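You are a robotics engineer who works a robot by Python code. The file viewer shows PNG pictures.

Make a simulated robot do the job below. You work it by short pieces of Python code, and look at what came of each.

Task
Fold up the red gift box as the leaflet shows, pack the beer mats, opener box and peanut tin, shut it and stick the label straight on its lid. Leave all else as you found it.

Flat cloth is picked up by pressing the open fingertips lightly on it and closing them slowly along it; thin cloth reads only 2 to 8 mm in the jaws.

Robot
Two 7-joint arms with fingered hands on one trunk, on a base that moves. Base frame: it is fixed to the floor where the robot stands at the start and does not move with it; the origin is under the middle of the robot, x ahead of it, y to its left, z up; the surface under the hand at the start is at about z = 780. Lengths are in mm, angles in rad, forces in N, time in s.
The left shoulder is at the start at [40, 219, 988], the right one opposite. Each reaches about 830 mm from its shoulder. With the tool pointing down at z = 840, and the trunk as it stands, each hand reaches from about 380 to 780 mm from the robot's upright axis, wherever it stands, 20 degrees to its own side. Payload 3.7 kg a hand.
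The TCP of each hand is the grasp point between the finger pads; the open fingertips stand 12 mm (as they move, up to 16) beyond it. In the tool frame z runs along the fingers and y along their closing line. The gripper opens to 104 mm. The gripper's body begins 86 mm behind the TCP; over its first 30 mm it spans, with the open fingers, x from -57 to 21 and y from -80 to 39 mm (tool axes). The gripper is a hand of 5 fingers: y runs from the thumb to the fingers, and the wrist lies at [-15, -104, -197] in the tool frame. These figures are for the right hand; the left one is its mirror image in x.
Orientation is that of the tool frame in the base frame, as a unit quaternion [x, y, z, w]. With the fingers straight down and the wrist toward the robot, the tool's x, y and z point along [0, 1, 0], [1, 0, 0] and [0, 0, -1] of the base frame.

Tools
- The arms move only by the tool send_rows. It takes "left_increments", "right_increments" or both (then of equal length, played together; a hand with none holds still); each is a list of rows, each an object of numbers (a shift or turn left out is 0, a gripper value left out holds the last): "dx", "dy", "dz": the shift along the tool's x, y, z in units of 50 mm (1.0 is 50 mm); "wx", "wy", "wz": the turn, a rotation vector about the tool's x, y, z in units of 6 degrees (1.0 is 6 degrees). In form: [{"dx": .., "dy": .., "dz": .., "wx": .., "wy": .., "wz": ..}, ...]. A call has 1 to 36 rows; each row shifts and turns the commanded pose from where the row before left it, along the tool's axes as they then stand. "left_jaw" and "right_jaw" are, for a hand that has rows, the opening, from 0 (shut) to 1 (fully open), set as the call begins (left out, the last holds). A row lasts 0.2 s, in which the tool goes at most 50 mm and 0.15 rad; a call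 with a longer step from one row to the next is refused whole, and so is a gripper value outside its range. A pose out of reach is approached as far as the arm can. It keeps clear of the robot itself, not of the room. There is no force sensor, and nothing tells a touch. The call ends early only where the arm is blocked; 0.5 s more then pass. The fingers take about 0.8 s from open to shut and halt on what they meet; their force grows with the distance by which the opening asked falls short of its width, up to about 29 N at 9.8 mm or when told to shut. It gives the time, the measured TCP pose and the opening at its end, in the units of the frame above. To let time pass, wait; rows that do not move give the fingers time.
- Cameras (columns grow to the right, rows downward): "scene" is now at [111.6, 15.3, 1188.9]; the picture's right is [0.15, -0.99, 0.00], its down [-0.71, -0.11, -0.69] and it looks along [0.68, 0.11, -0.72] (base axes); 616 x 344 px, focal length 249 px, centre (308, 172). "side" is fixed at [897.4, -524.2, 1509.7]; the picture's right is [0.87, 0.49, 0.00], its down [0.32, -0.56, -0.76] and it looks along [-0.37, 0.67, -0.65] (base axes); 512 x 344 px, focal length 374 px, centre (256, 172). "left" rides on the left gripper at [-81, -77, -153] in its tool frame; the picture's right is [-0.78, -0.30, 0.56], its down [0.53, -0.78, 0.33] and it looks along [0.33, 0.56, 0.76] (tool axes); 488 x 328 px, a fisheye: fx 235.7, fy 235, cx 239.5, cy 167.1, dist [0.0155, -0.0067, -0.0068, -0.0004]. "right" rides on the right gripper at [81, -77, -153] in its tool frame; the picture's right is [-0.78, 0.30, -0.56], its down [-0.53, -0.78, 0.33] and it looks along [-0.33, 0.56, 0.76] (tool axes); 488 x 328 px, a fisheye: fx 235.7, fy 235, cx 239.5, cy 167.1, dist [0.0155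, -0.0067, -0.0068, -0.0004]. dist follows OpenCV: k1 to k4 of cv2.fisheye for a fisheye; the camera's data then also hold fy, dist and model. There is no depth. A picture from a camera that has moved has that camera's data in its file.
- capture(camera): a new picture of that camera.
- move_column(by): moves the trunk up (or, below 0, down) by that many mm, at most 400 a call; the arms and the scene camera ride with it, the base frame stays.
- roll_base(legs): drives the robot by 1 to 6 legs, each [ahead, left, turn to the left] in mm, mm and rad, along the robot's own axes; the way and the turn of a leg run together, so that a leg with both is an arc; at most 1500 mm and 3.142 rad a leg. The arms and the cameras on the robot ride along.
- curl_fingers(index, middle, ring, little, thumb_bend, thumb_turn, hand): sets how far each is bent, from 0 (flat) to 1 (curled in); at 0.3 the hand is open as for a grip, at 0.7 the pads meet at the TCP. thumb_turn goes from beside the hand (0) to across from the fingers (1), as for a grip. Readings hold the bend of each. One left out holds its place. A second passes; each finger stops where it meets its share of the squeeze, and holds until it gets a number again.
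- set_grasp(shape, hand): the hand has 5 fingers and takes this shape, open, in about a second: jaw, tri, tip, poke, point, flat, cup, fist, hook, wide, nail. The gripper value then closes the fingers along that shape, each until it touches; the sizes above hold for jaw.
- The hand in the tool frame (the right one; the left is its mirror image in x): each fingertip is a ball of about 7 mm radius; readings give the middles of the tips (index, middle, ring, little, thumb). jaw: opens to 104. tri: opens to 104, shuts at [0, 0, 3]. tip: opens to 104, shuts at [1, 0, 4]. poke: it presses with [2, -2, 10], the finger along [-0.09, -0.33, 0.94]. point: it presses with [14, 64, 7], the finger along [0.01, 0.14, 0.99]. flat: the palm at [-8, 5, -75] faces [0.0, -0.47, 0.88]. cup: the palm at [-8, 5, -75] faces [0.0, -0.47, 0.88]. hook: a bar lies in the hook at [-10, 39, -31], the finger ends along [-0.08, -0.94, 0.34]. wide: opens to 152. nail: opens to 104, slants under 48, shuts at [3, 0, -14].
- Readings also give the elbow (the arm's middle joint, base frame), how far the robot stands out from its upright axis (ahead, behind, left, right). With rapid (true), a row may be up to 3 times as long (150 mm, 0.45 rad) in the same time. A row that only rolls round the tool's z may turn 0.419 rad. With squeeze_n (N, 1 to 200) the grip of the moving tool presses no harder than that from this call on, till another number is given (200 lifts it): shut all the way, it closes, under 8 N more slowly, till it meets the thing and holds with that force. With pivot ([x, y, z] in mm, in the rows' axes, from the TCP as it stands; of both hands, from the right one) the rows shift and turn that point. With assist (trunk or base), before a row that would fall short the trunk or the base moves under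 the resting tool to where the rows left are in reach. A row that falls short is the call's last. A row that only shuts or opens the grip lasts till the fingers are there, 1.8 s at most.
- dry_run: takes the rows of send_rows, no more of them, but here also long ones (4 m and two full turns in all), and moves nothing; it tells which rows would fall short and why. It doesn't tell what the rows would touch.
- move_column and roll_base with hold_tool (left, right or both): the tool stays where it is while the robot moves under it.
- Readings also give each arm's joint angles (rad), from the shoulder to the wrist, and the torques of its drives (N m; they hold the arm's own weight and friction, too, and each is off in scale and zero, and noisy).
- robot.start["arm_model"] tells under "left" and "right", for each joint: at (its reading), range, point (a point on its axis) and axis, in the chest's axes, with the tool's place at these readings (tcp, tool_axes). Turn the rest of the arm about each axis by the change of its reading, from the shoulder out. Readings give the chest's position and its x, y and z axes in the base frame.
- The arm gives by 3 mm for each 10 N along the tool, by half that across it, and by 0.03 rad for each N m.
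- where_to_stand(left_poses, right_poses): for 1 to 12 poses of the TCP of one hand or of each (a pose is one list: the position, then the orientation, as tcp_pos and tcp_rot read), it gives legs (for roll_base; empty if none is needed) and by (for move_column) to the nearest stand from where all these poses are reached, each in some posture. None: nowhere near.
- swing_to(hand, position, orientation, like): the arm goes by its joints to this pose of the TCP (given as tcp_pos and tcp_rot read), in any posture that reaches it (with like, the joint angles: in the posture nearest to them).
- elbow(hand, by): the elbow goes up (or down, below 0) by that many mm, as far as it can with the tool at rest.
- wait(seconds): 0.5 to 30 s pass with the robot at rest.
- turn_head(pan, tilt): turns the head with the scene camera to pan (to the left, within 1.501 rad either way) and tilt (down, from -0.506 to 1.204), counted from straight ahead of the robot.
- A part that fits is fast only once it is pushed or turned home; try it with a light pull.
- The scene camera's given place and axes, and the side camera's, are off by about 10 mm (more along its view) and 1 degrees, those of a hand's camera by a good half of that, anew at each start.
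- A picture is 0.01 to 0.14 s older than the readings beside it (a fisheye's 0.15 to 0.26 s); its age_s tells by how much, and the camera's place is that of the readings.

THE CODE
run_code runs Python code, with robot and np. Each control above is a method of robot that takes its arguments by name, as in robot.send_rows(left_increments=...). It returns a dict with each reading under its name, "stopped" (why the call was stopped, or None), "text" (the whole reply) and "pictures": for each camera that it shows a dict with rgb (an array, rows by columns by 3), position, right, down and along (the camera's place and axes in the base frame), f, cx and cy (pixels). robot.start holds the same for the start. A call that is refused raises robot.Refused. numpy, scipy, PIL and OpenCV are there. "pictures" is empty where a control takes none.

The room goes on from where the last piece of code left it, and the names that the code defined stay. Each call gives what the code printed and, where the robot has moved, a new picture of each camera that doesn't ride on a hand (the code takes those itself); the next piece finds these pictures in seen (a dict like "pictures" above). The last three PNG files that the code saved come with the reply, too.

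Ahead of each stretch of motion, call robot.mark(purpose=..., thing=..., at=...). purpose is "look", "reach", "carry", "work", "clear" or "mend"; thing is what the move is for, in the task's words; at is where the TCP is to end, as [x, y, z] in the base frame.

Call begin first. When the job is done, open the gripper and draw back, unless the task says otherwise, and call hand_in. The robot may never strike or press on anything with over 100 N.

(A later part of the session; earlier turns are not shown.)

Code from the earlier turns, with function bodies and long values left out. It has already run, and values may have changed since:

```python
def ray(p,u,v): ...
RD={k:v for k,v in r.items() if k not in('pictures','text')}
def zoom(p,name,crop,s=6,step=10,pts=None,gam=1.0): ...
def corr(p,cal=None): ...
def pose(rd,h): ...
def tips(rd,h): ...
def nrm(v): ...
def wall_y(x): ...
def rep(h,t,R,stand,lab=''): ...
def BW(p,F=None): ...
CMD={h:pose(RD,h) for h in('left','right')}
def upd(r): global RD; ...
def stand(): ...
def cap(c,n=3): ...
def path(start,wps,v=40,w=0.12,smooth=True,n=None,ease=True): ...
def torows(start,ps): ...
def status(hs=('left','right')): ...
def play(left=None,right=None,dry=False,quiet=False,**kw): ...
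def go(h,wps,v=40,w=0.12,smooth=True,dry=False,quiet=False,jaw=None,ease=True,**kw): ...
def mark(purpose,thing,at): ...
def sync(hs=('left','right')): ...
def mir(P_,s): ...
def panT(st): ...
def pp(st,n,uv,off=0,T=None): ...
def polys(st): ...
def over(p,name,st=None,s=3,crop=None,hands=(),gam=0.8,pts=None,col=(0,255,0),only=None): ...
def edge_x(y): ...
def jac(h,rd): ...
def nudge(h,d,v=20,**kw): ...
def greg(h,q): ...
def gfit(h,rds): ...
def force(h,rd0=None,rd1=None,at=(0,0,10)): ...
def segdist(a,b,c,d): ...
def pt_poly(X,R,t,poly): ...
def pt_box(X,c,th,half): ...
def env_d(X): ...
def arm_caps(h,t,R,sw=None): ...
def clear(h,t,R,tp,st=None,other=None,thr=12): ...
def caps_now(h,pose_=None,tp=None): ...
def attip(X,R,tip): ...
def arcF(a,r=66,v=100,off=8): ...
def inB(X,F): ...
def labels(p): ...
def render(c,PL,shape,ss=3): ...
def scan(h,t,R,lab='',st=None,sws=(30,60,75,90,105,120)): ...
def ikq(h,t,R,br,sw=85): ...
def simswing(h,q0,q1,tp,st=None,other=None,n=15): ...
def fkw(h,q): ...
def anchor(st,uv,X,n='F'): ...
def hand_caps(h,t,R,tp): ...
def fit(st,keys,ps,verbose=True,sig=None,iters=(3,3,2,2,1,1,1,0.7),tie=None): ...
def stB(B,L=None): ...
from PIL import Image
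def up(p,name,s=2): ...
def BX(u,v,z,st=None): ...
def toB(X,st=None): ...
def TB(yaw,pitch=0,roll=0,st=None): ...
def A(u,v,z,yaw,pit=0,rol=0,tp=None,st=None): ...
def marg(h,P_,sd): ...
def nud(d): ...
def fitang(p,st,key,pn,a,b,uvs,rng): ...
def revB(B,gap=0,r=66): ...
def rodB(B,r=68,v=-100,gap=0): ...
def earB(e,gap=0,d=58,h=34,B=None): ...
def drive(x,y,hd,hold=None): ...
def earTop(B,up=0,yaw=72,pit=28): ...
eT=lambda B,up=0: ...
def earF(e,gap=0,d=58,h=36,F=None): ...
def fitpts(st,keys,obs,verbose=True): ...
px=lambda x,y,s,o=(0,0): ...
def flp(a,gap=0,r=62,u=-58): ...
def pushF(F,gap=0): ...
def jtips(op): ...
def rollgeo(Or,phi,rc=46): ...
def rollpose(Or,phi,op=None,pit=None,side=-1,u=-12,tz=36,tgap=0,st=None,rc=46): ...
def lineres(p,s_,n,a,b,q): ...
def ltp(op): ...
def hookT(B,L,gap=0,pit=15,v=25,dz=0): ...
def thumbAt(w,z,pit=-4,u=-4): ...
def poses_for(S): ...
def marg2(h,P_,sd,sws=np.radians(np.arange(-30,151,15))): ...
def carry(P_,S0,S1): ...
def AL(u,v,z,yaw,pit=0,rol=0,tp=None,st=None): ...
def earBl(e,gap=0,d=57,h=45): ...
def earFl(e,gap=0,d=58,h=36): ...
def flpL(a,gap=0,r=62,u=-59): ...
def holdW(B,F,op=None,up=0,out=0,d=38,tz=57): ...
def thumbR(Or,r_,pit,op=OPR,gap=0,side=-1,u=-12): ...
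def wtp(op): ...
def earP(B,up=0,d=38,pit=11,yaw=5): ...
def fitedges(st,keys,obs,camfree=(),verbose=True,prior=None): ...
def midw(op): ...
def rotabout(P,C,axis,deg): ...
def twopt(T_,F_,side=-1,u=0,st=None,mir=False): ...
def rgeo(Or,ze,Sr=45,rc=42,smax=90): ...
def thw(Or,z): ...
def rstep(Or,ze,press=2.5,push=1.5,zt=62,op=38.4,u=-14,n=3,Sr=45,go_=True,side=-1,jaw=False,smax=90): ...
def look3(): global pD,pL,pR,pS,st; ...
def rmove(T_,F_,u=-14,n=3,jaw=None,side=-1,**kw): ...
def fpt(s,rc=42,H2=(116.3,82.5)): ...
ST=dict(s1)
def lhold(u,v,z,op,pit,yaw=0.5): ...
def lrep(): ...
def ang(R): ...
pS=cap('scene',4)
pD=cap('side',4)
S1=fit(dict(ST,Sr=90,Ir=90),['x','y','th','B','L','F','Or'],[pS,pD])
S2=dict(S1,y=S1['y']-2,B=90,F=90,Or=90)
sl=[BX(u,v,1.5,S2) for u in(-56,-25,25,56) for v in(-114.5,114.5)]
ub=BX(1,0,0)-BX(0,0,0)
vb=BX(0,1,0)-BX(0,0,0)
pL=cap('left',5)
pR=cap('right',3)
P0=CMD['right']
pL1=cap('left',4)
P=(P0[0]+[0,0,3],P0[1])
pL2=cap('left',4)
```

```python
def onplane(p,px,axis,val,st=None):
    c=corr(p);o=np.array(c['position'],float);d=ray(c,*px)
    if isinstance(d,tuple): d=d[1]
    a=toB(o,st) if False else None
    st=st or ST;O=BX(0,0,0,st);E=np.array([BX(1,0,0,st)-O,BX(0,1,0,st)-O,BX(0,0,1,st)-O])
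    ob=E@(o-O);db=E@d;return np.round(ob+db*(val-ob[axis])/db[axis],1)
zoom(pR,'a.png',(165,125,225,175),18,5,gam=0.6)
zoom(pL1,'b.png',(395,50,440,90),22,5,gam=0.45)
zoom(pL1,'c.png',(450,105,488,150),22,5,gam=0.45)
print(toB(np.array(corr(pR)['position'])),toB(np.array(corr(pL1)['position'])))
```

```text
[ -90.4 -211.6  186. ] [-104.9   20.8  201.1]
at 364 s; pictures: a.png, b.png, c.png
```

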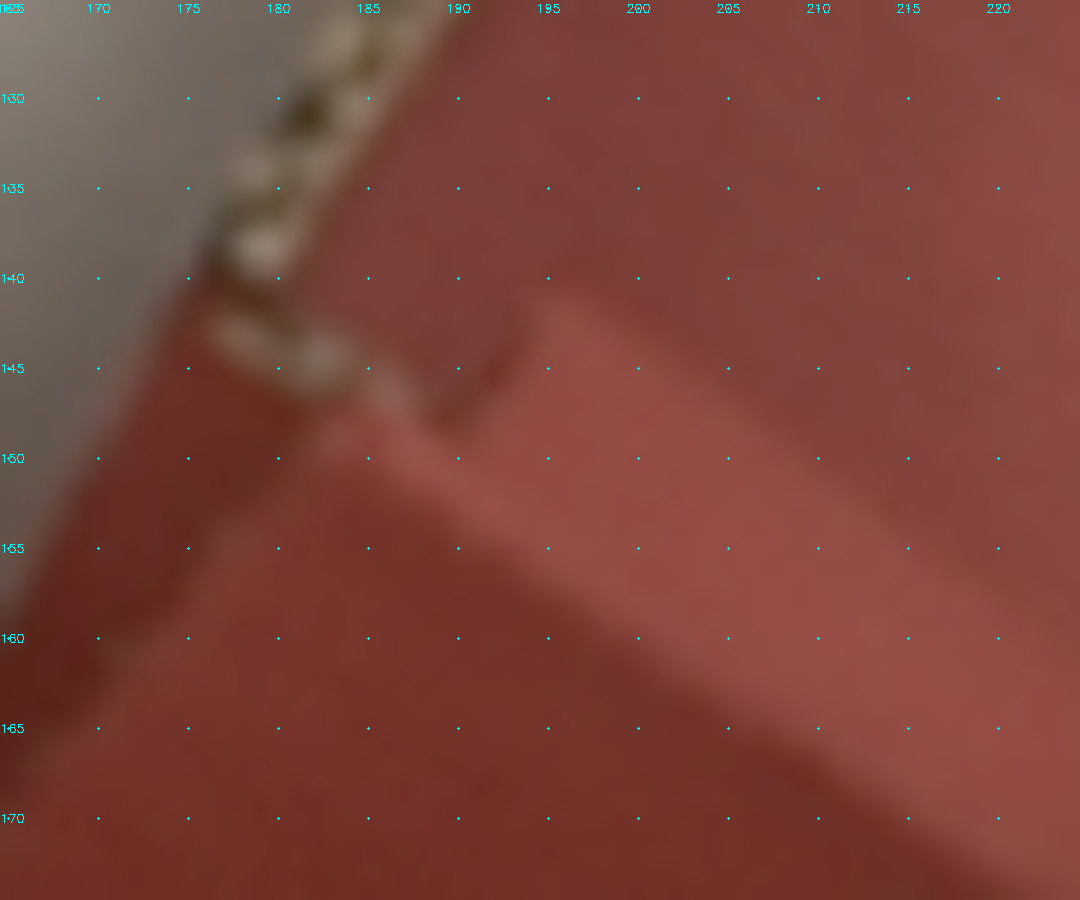

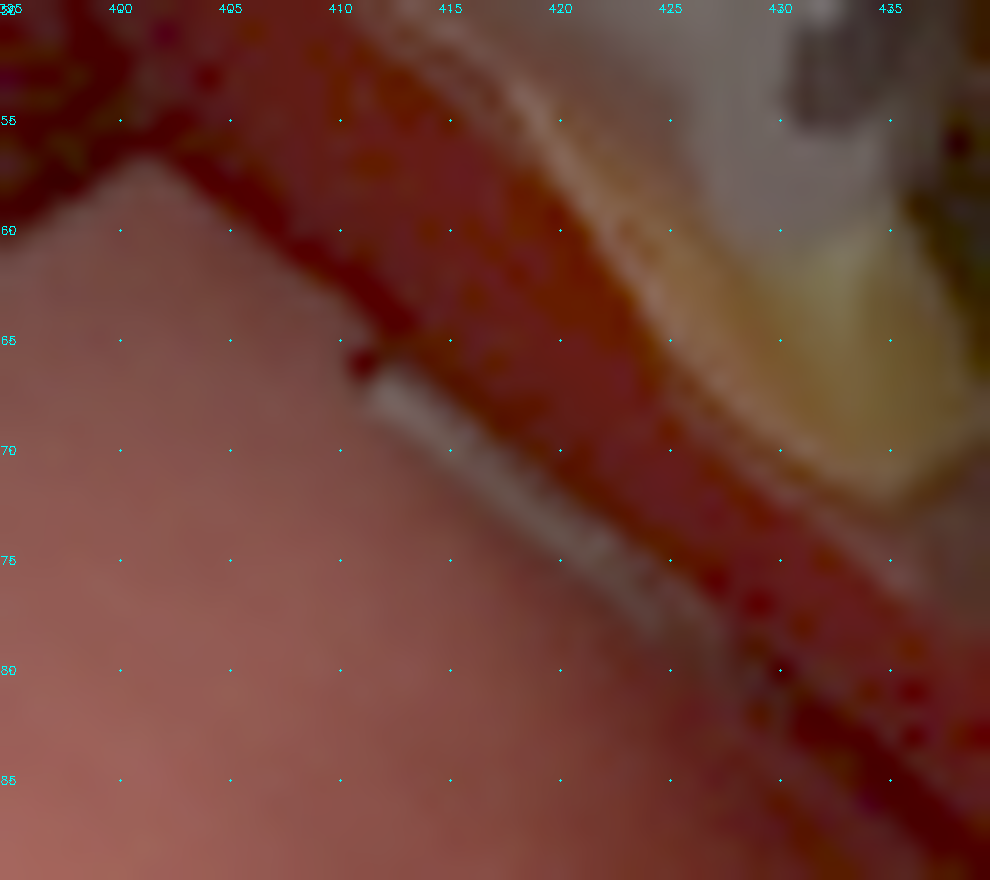

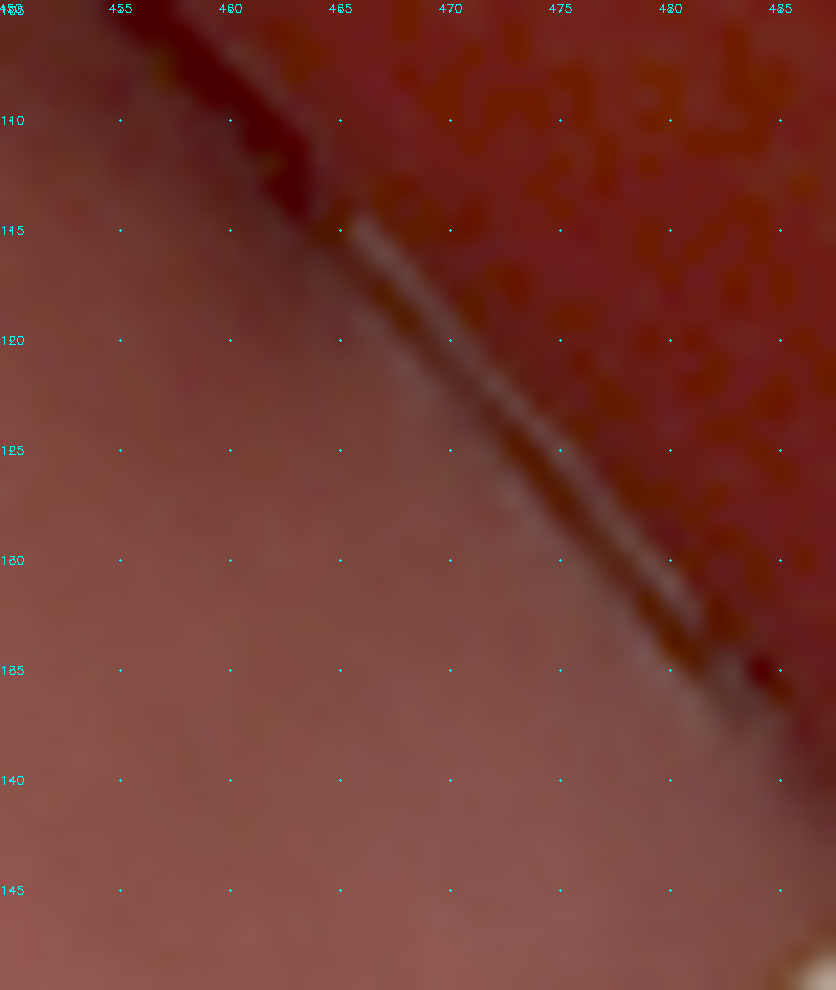

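```python
for nm,px,uu in (('O top outer corner',(182.5,150),-76.5),('O top inner',(186,147.5),-76.5),('spacer outer',(189.3,149.3),-72),('spacer inner',(194.7,140.5),-72),('F top outer',(176,139.5),-78)):
    print(nm,onplane(pR,px,0,uu))
print('ridge lines, on v planes')
for px in ((200,161),(215,170)): print('outer', onplane(pR,px,1,-121.8))
for px in ((200,143.5),(215,154.5)): print('inner', [onplane(pR,px,1,v) for v in (-113,-115)])
print('bottom O',onplane(pR,(147.5,193),2,-1.5),onplane(pR,(228,240),2,-1.5))
for nm,px in (('white',(473.5,124)),('slot edge',(472,125.5)),('panel edge',(461,107.5)),('panel edge b',(407,59.5)),('white b lo',(418,73.5)),('white b hi',(419.5,71))):
    print(nm,onplane(pL1,px,1,-113),onplane(pL1,px,2,1.5))
```

```text
O top outer corner [ -76.5 -109.4   61. ]
O top inner [ -76.5 -114.5   71.2]
spacer outer [ -72.  -101.8   56.6]
spacer inner [-72.  -93.6  58.7]
F top outer [-78.   -0.2 -61.9]
ridge lines, on v planes
outer [ -65.6 -121.8   76.9]
outer [ -54.9 -121.8   77.8]
inner [array([ -71.3, -113. ,   80.2]), array([ -71.7, -115. ,   82.3])]
inner [array([ -59.5, -113. ,   79.8]), array([ -60.1, -115. ,   81.9])]
bottom O [ -78.  -120.3   -1.5] [  10.  -120.5   -1.5]
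white [ -37.  -113.    -0.4] [ -37.6 -111.7    1.5]
slot edge [ -35.8 -113.    -4.4] [ -37.8 -109.1    1.5]
panel edge [ -17.5 -113.     3.1] [ -16.8 -114.1    1.5]
panel edge b [  67.6 -113.     3.1] [  69.1 -114.1    1.5]
white b lo [  50. -113.   -6.] [  44.4 -108.2    1.5]
white b hi [  46.8 -113.     0.3] [  46.  -112.2    1.5]
at 364 s; pictures: none, as the robot has not moved
```

```python
pS=cap('scene',4);pD=cap('side',4);pR=cap('right',3)
over(pR,'a.png',ST,s=3,crop=(100,0,488,328),gam=0.6,only=['B','F','Or'])
```

```text
at 364 s; pictures: a.png
```

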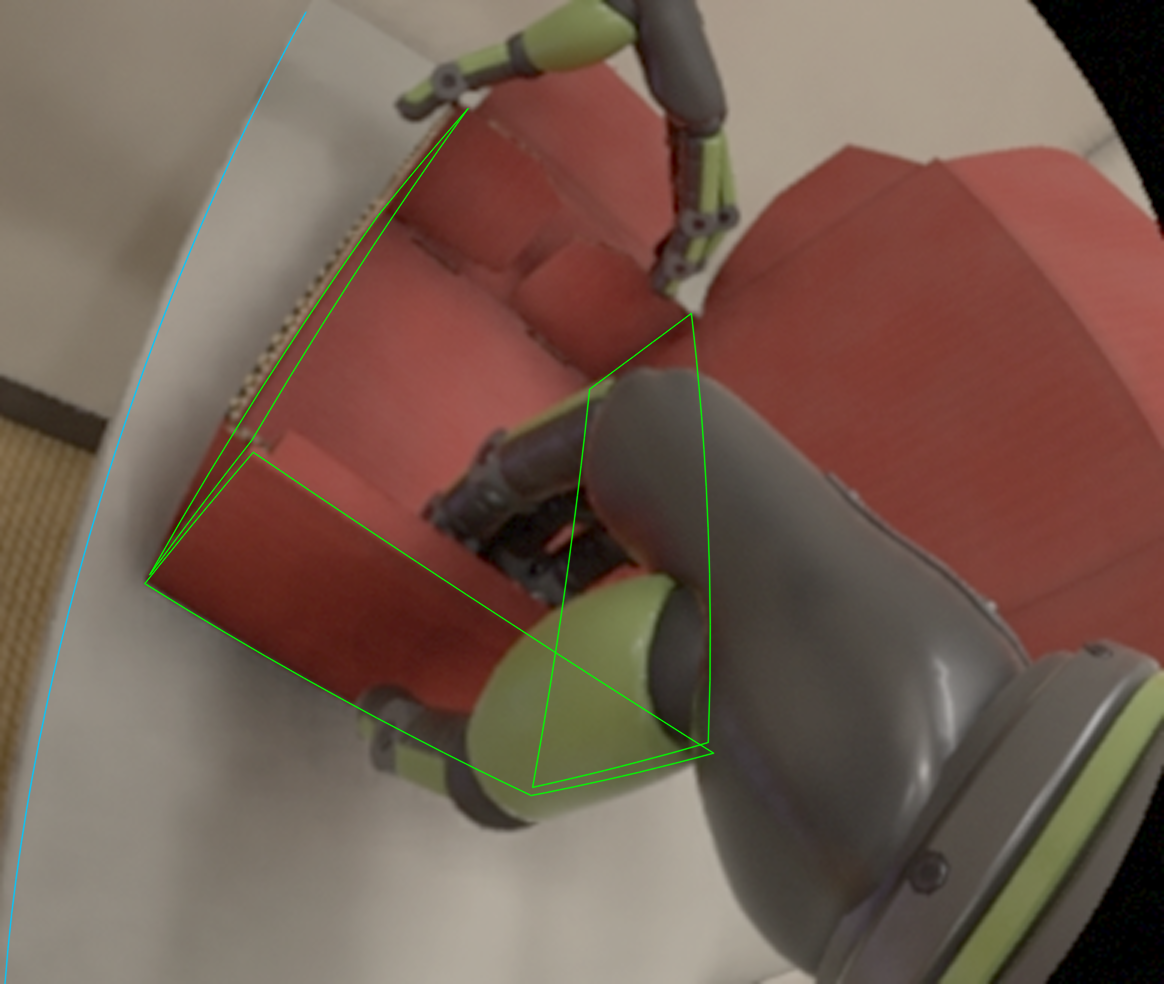

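```python
pL=cap('left',4)
zoom(pL,'a.png',(130,130,400,328),4,10,gam=0.6)
zoom(pR,'b.png',(130,10,340,220),5,10,gam=0.6)
Rp=(CMD['right'][0]+12*ub,CMD['right'][1]);oth=caps_now('right',Rp,jtips(10))
print('right',clear('right',*Rp,jtips(10),ST))
for yaw,pit,rol in ((-90,18,20),(-90,18,30),(-70,18,25),(-60,18,25),(-45,20,20),(-75,25,35)):
  for sg in (1,):
    R=TB(yaw,pit,sg*rol);P=attip(BX(-58,-115,88),R,ltp(0)[0])
    print((yaw,pit,sg*rol),np.round(toB(P[0]+(R@ltp(0).T).T)).tolist());print('   ',clear('left',*P,ltp(0),ST,oth));rep('left',*P,stand())
```

```text
right f0/Ir:-1 f1/Ir:-1 f2/Ir:-0 f3/Ir:-0 ft/Or:2 ft/eBr:3 f3/Sr:4
(-90, 18, 20) [[-58.0, -115.0, 88.0], [-42.0, -115.0, 94.0], [-28.0, -115.0, 103.0], [-18.0, -113.0, 120.0], [-51.0, -100.0, 87.0]]
    f3/o.palm:-10 f3/o.p0:-3 f0/Sr:2 f0/Ir:2 f0/Or:3 p3/o.palm:4 f0/eFr:4
           l wristloc [619. 150. -19.] d=585  sw -30..142 best 68 m=0.59 q=[ 1.4  0.2 -1.2  0.7  2.2 -1.4 -1.8] wallgap 270..403
(-90, 18, 30) [[-58.0, -115.0, 88.0], [-43.0, -115.0, 96.0], [-31.0, -115.0, 108.0], [-24.0, -113.0, 126.0], [-51.0, -100.0, 88.0]]
    f3/o.palm:-6 f3/o.p0:-0 f0/Sr:2 f0/Ir:2 f0/Or:3 f0/eFr:4 f2/o.palm:8
           l wristloc [596. 161. -27.] d=561  sw -30..142 best 68 m=0.71 q=[ 1.3  0.3 -1.2  1.   2.2 -1.3 -1.8] wallgap 233..416
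(-70, 18, 25) [[-58.0, -115.0, 88.0], [-44.0, -110.0, 95.0], [-32.0, -105.0, 106.0], [-24.0, -101.0, 123.0], [-56.0, -99.0, 87.0]]
    f3/o.palm:-6 f3/o.p0:-5 f0/Sr:2 f0/Ir:2 f0/Or:3 f0/eFr:4 f2/o.p0:5
           l wristloc [547. 155. -22.] d=513  sw -30..142 best 75 m=0.86 q=[ 1.4  0.5 -1.3  1.3  2.  -0.9 -1.3] wallgap 196..447
(-60, 18, 25) [[-58.0, -115.0, 88.0], [-45.0, -107.0, 95.0], [-34.0, -101.0, 106.0], [-27.0, -95.0, 123.0], [-59.0, -99.0, 87.0]]
    f3/o.palm:-1 f3/o.p0:-1 f0/Sr:2 f0/Ir:2 f0/Or:3 f0/eFr:4 f2/o.palm:6
           l wristloc [517. 147. -22.] d=485  sw -22..142 best 82 m=0.94 q=[ 1.4  0.5 -1.4  1.4  1.9 -0.7 -1. ] wallgap 183..442
(-45, 20, 20) [[-58.0, -115.0, 88.0], [-47.0, -104.0, 94.0], [-37.0, -94.0, 103.0], [-32.0, -85.0, 120.0], [-63.0, -100.0, 86.0]]
    f0/Sr:2 f0/Ir:2 f0/Or:3 f0/eFr:4 f2/o.palm:6 p2/o.palm:6 ft/Ir:8
           l wristloc [490. 136. -24.] d=459  sw -22..142 best 75 m=0.94 q=[ 1.3  0.5 -1.3  1.6  1.4 -0.7 -0.5] wallgap 176..457
(-75, 25, 35) [[-58.0, -115.0, 88.0], [-44.0, -111.0, 98.0], [-34.0, -108.0, 110.0], [-30.0, -104.0, 128.0], [-54.0, -99.0, 87.0]]
    f3/o.palm:-2 f3/o.p0:1 f0/Sr:2 f0/Ir:2 f0/Or:3 f0/eFr:4 f2/o.palm:8
           l wristloc [552. 177. -51.] d=518  sw -30..142 best 60 m=0.84 q=[ 1.2  0.4 -1.   1.3  2.  -1.  -1.7] wallgap 188..433
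at 364 s; pictures: a.png, b.png
```

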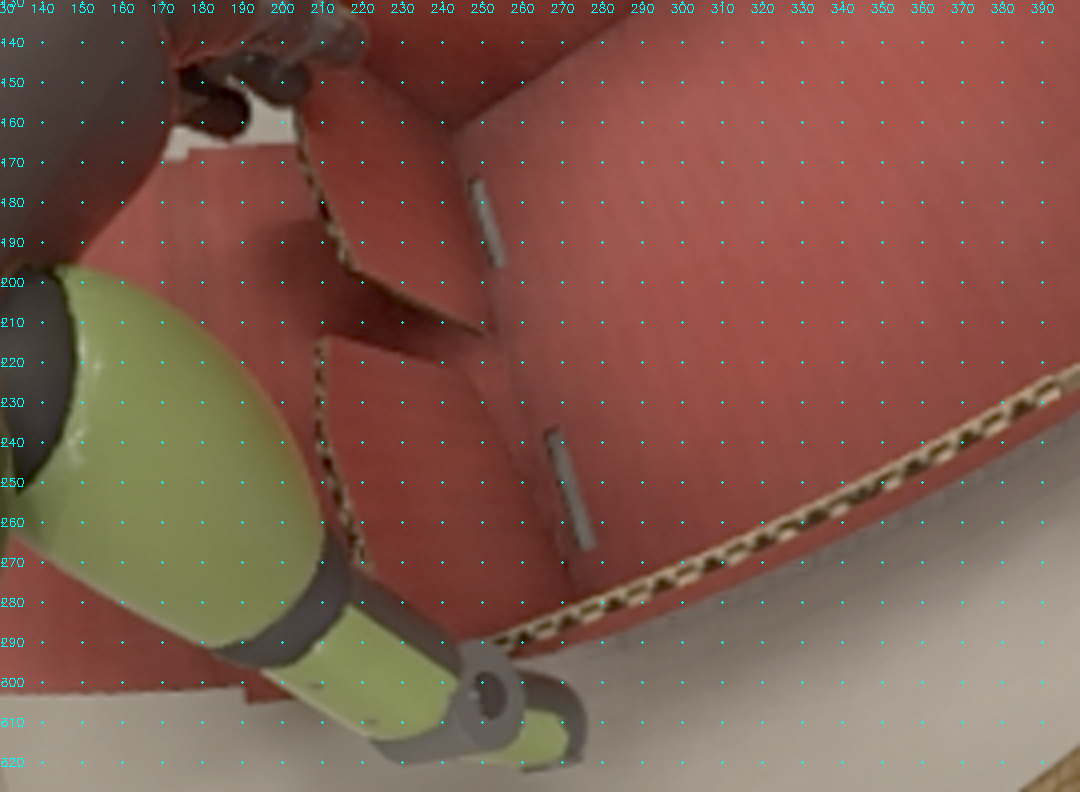

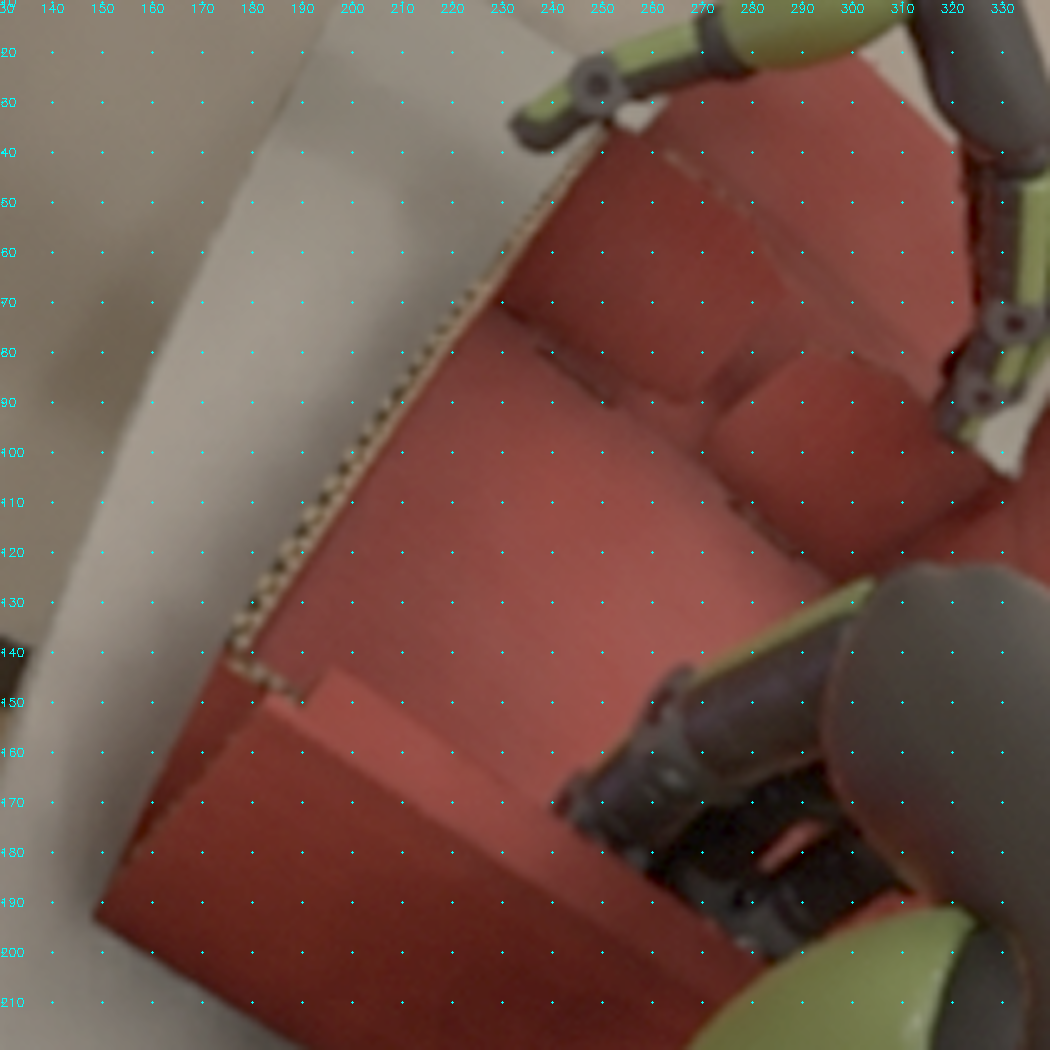

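```python
mark('work','red gift box: front wall upright, right inner wall home',CMD['right'][0]+12*ub)
PL=(CMD['left'][0]+4*ub+[0,0,0.8],CMD['left'][1])
PR=(CMD['right'][0]+12*ub,CMD['right'][1])
play(left=path(CMD['left'],[PL],n=3)+[PL],right=path(CMD['right'],[PR],n=4),left_jaw=124/152,squeeze_n=200,quiet=True);lrep()
pR=cap('right',1);pR=cap('right',3);zoom(pR,'b.png',(130,10,340,220),5,10,gam=0.6)
pL=cap('left',3);zoom(pL,'a.png',(130,0,488,328),3,10,gam=0.6)
```

```text
365.0 120.3 FL [ 1.  -0.8  6.1] FR [-0.4  1.2  0.3] 26.2 [[49.4, 114.1, 80.5], [-76.9, 97.8, 61.0]]
at 365 s; pictures: scene, side, b.png, a.png
```

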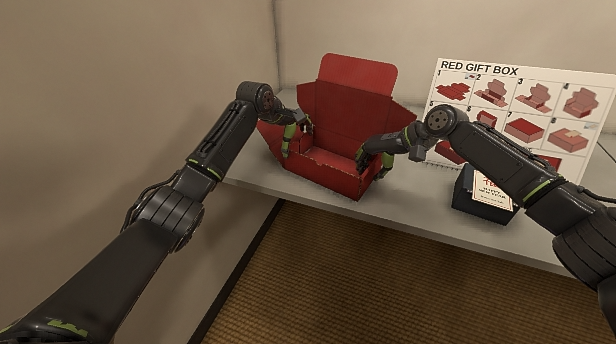

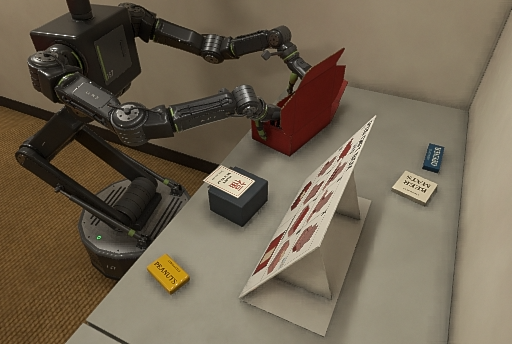

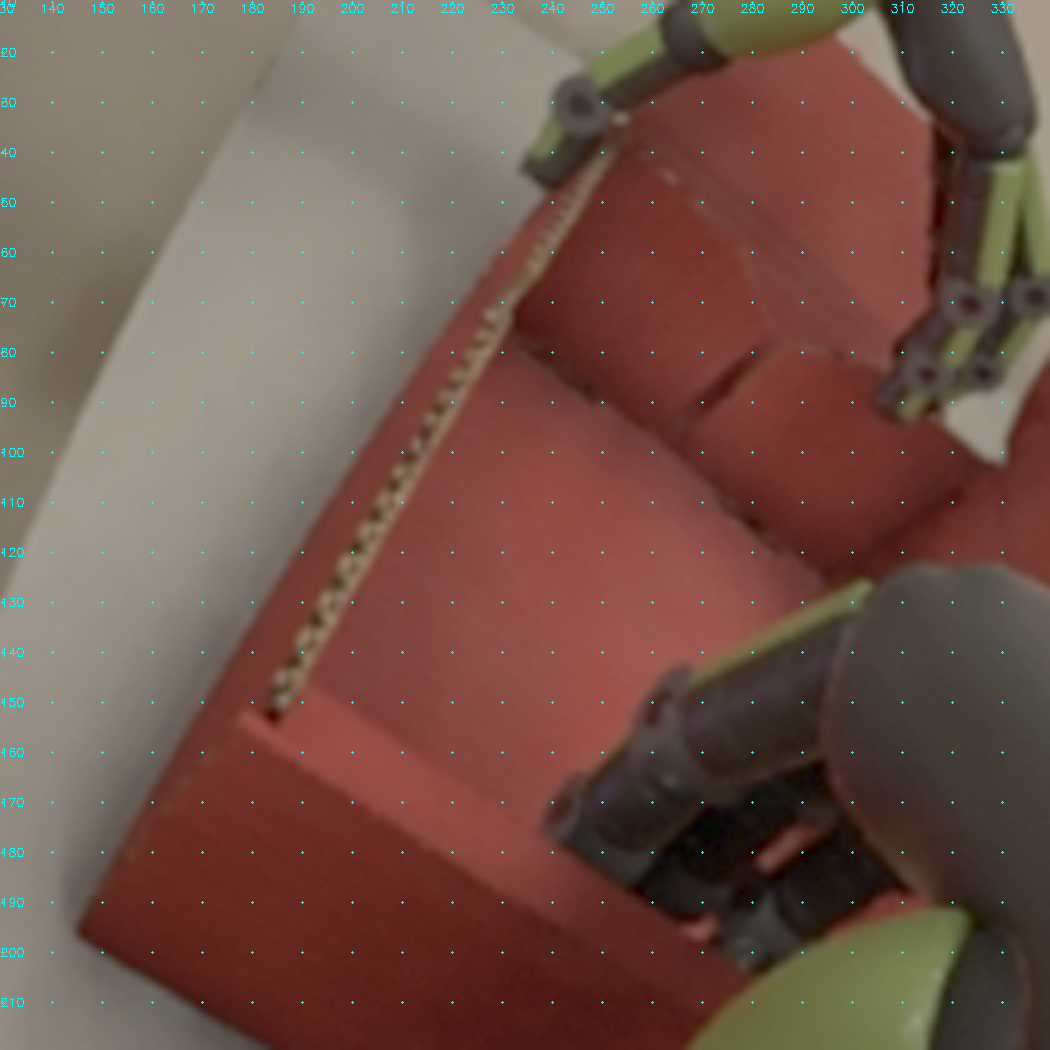

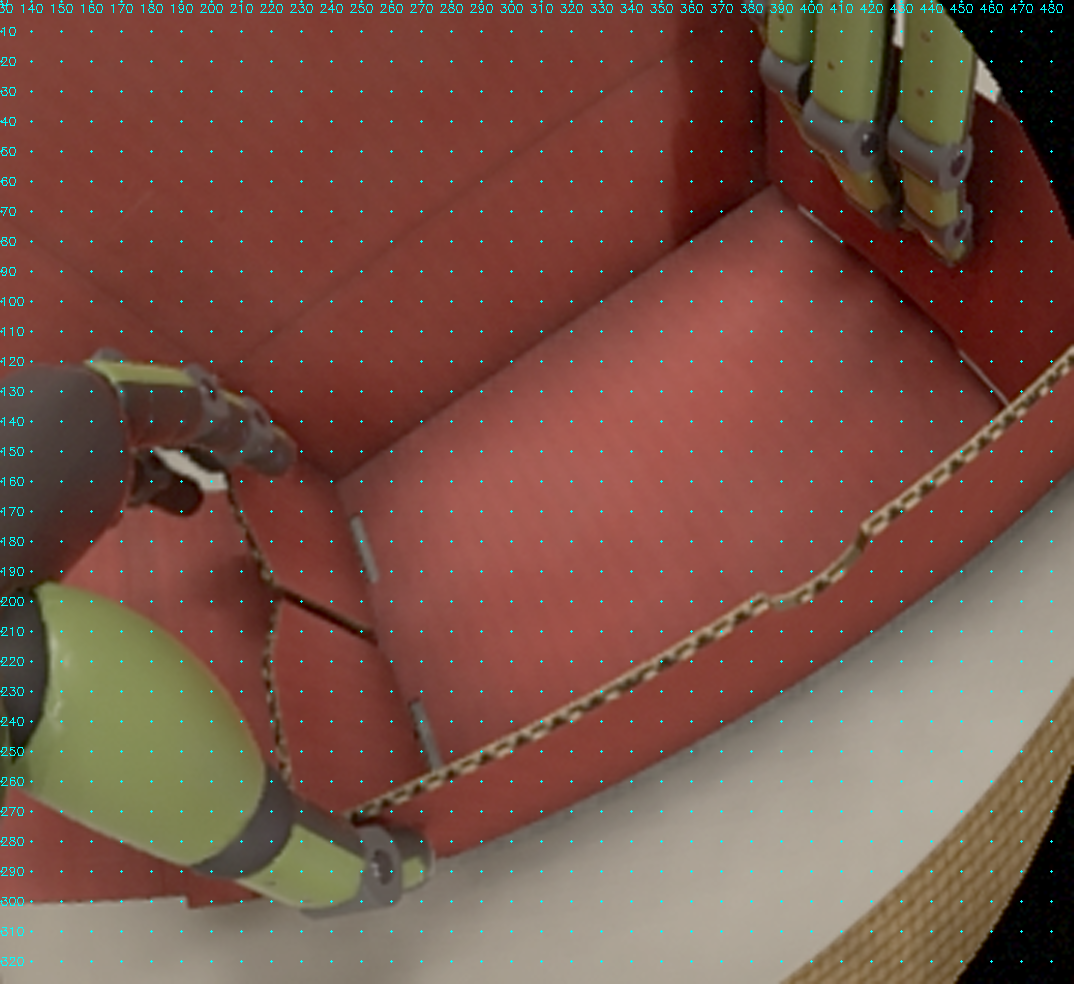

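```python
pS=cap('scene',4);pD=cap('side',4)
S1=fit(dict(ST,F=92),['x','y','th','B','L','F'],[pS,pD])
ST.update(x=S1['x'],y=S1['y']-2,th=S1['th'],F=92,B=91)
ub=BX(1,0,0)-BX(0,0,0);vb=BX(0,1,0)-BX(0,0,0)
c=toB(CMD['right'][0]);print(c,toB(tips(RD,'right')))
P=(BX(c[0],-118,45.5),CMD['right'][1])
play(right=path(CMD['right'],[P],n=4),right_jaw=0.0,squeeze_n=14,quiet=True);lrep();print(toB(tips(RD,'right')))
pL=cap('left',1);pL=cap('left',5);zoom(pL,'b.png',(380,35,488,160),9,10,gam=0.45)
pR=cap('right',3);zoom(pR,'a.png',(130,10,340,220),5,10,gam=0.6)
```

```text
{'x': 484.9, 'y': 462.4, 'th': -10.5, 'B': 93.3, 'L': -5.2, 'F': 94.9}
[  -9.5 -117.    47. ] [[ -15.7  -96.5   43.6]
 [   2.5  -96.8   43.7]
 [  18.1  -96.4   48.4]
 [  33.   -95.8   60.7]
 [  -9.9 -135.5   40.8]]
366.9 123.1 FL [2.4 0.5 7. ] FR [-1.1 -2.2  0.3] 16.0 [[44.2, 117.7, 80.8], [-96.3, 103.8, 65.3]]
[[ -14.8 -104.6   42.7]
 [   2.3 -103.2   42.4]
 [  18.  -102.    47.2]
 [  33.7 -105.    57.9]
 [ -10.2 -123.8   42.3]]
at 367 s; pictures: scene, side, b.png, a.png
```

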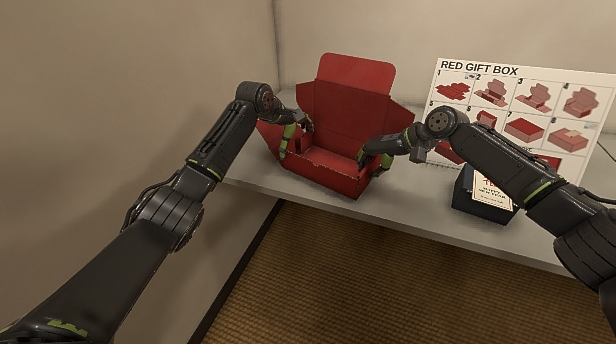

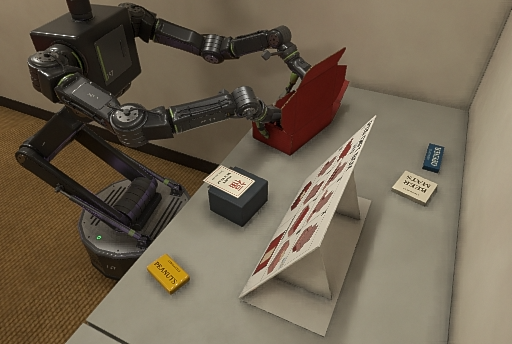

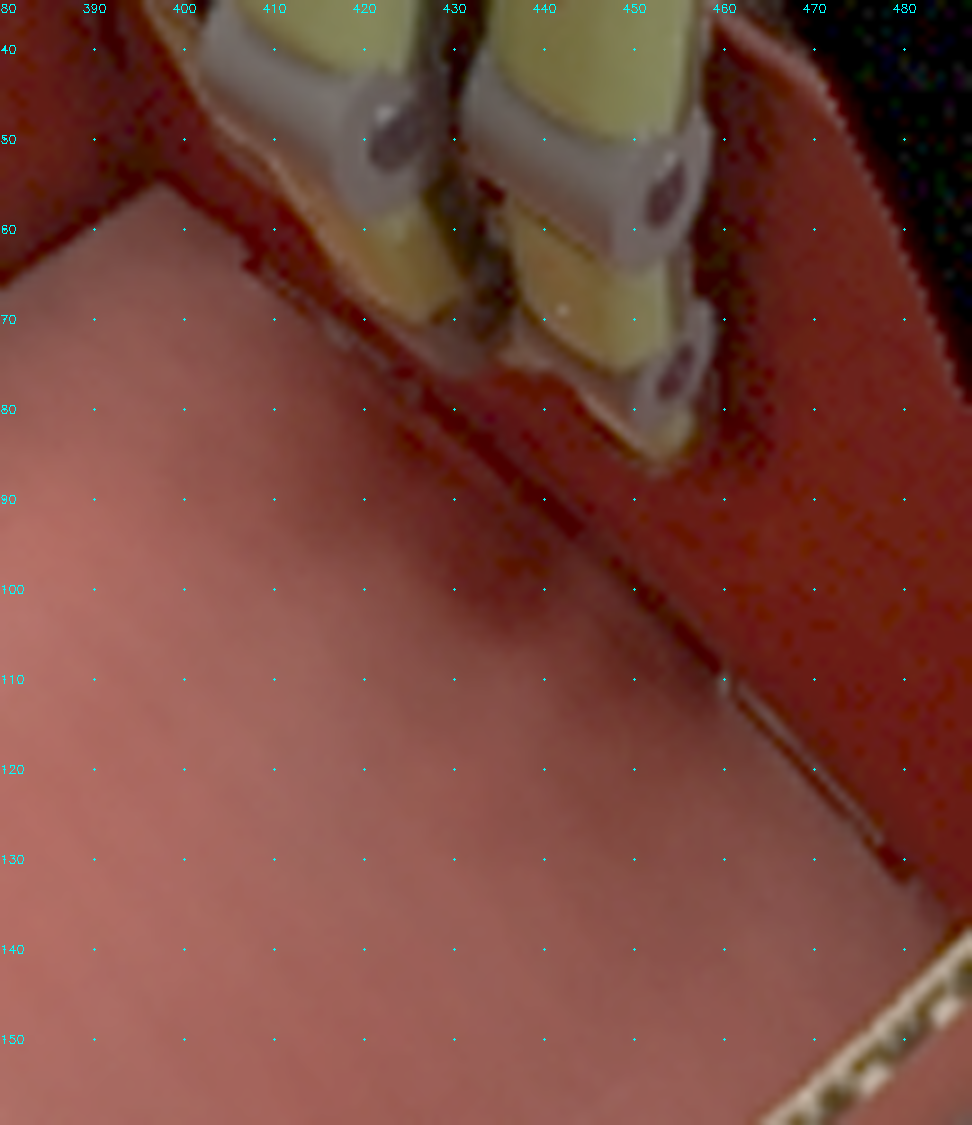

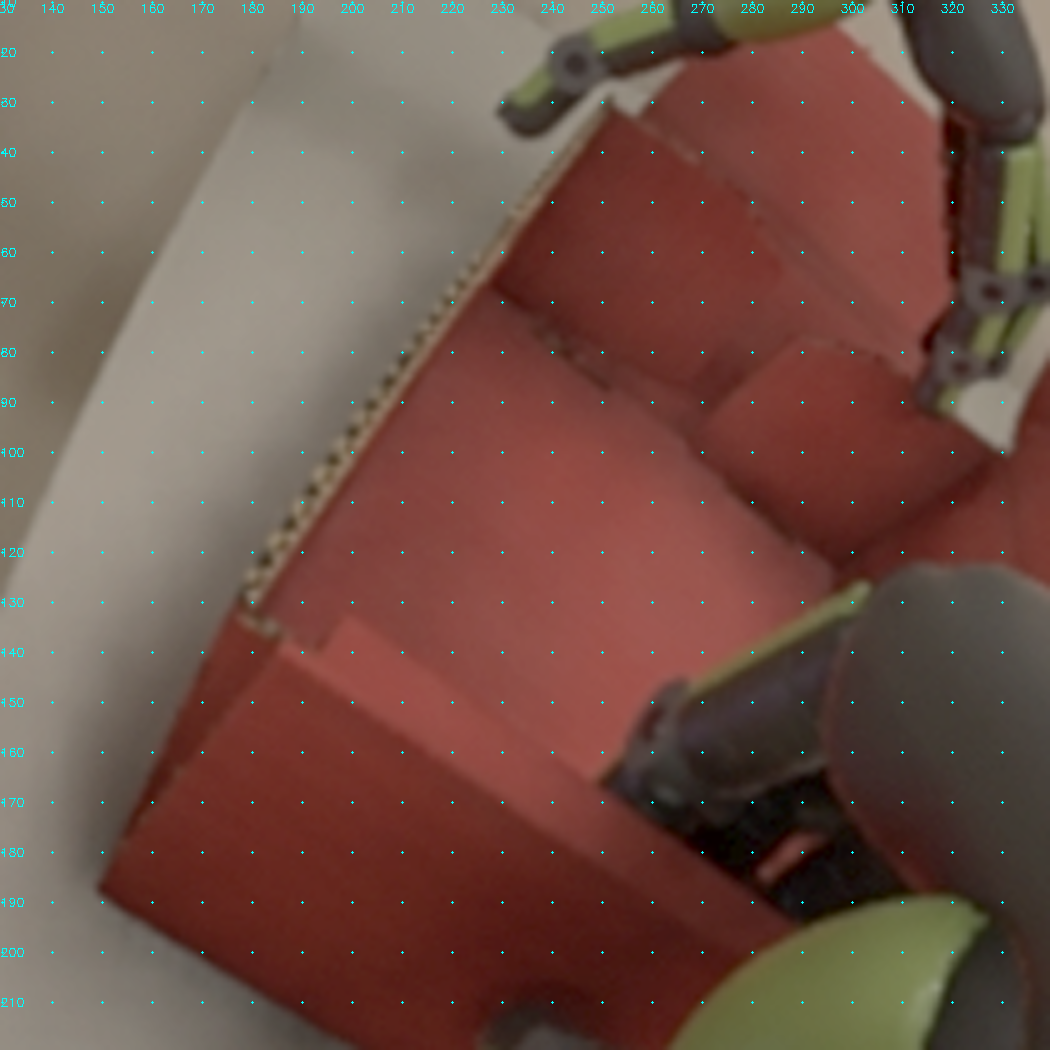

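```python
P=(CMD['right'][0]+2.0*vb,CMD['right'][1])
play(right=[P],right_jaw=0.0,squeeze_n=3,quiet=True);lrep()
PL=(CMD['left'][0]+5*ub+[0,0,2.5],CMD['left'][1])
play(left=path(CMD['left'],[PL],n=3)+[PL]*4,left_jaw=113/152,squeeze_n=200,quiet=True);lrep();print(RD['left_fingertips'])
pR=cap('right',1);pR=cap('right',3);zoom(pR,'b.png',(130,10,340,220),5,10,gam=0.6)
pL=cap('left',3);zoom(pL,'a.png',(130,0,488,328),3,10,gam=0.6)
```

```text
367.9 123.7 FL [3.5 0.2 6.7] FR [-1.  -1.6 -0.2] 14.2 [[42.7, 117.0, 80.2], [-96.1, 103.7, 65.5]]
369.8 100.3 FL [1.4 0.6 7.5] FR [ 0.8 -0.1  0.6] 15.0 [[44.8, 116.2, 79.4], [-74.4, 104.9, 64.7]]
[[-5.1, 53.3, 4.1], [11.0, 65.0, 2.0], [27.0, 51.6, 0.1], [43.3, 51.2, -15.7], [0.7, -55.2, 2.4]]
at 370 s; pictures: scene, side, b.png, a.png
```

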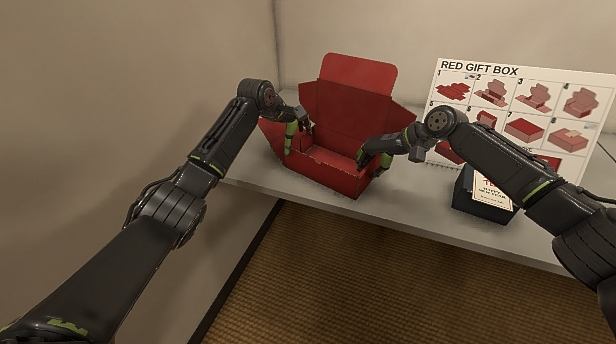

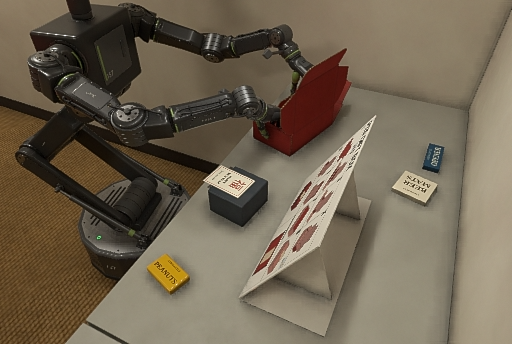

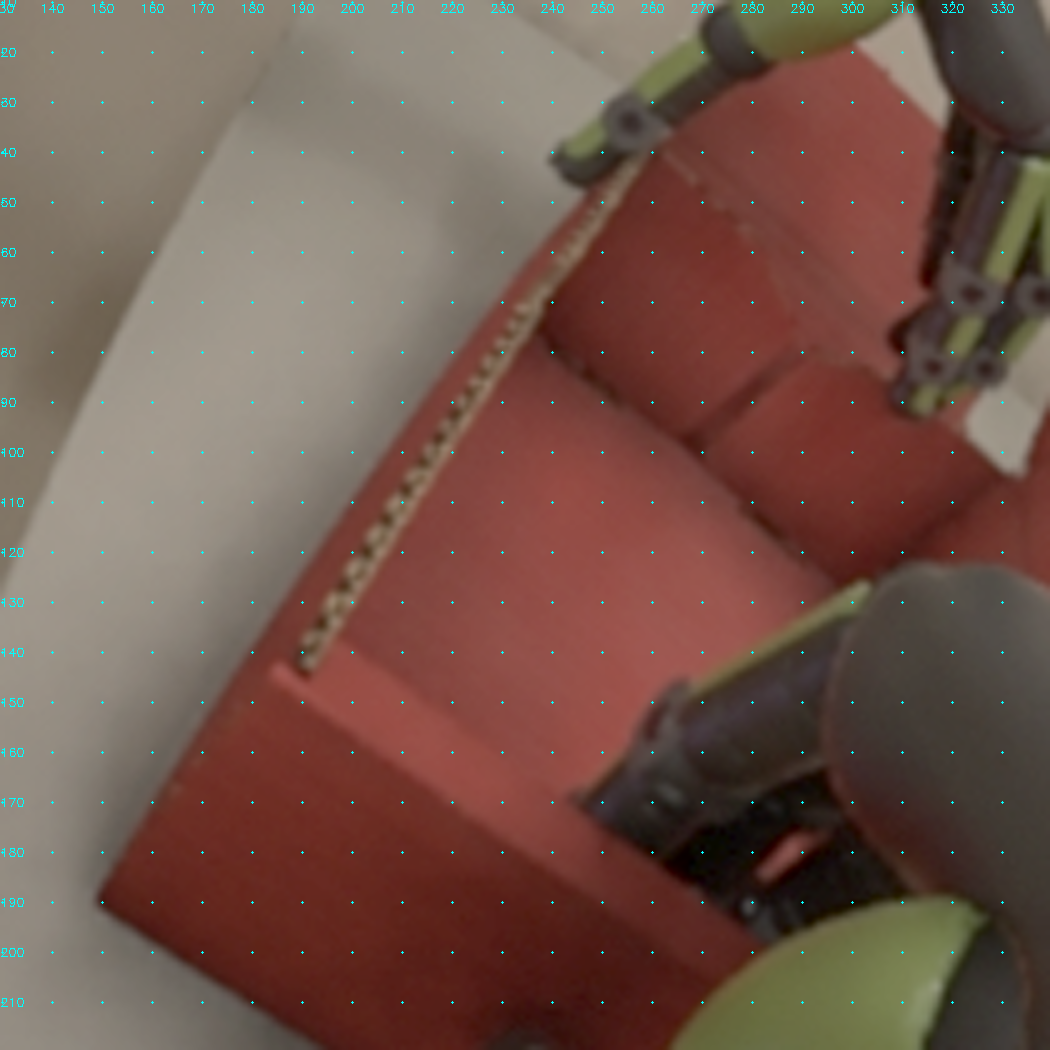

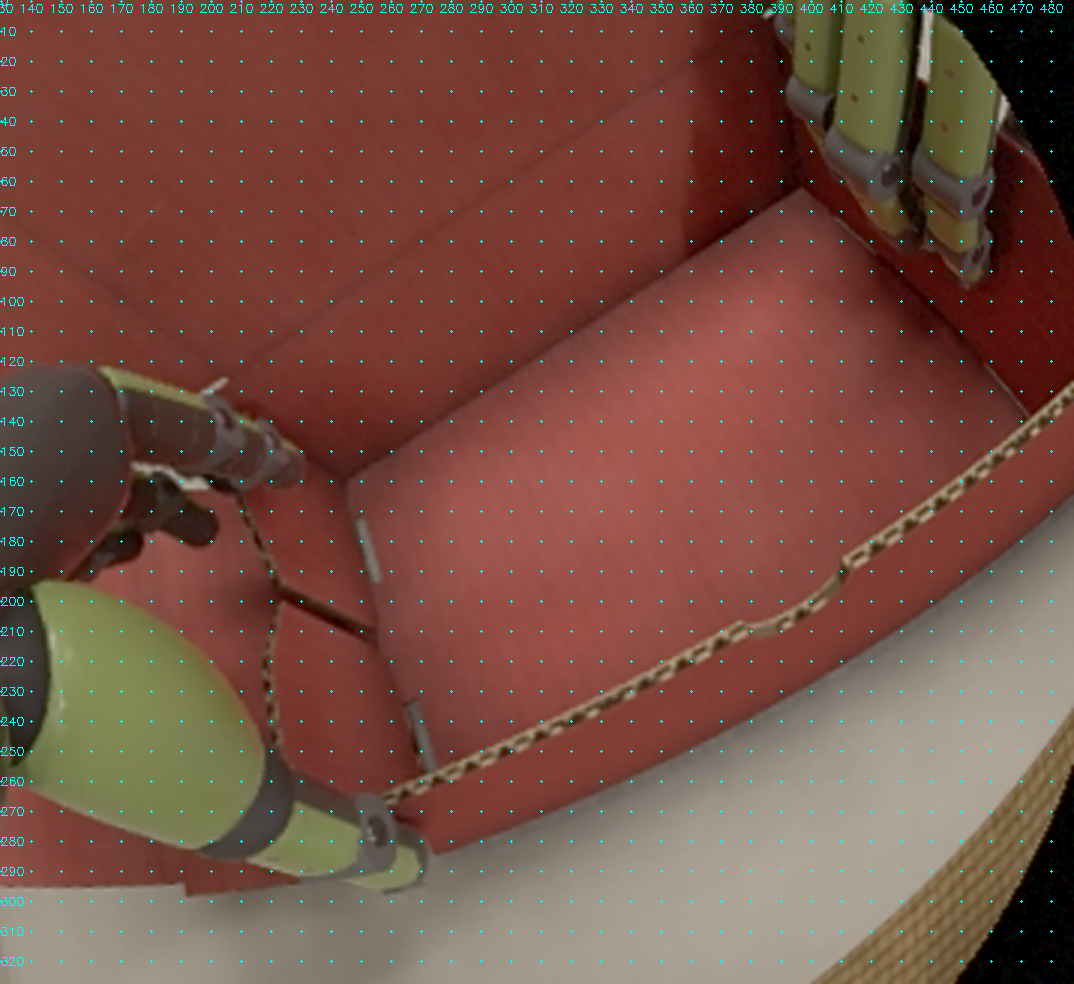

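```python
P=(CMD['right'][0]+[0,0,-1.5],CMD['right'][1])
play(right=[P,P],right_jaw=0.0,squeeze_n=16,quiet=True);lrep();print(toB(tips(RD,'right')))
pL=cap('left',1);pL=cap('left',5);zoom(pL,'b.png',(380,35,488,160),9,10,gam=0.45)
pR=cap('right',3);zoom(pR,'a.png',(130,10,340,220),5,10,gam=0.6)
pS=cap('scene',4);pD=cap('side',4)
S1=fit(dict(ST,F=92),['x','y','th','B','L','F'],[pS,pD])
```

```text
370.8 100.4 FL [2.  0.5 7.6] FR [-0.1 -2.7 -0.1] 12.6 [[44.9, 117.0, 79.6], [-75.1, 104.2, 63.8]]
[[ -15.3 -103.8   40.8]
 [   1.7 -103.6   41.4]
 [  18.1 -104.    44. ]
 [  32.4 -104.2   55.4]
 [  -9.5 -122.5   38.7]]
{'x': 490.5, 'y': 464.4, 'th': -12.4, 'B': 93.7, 'L': -5.0, 'F': 96.0}
at 371 s; pictures: scene, side, b.png, a.png
```

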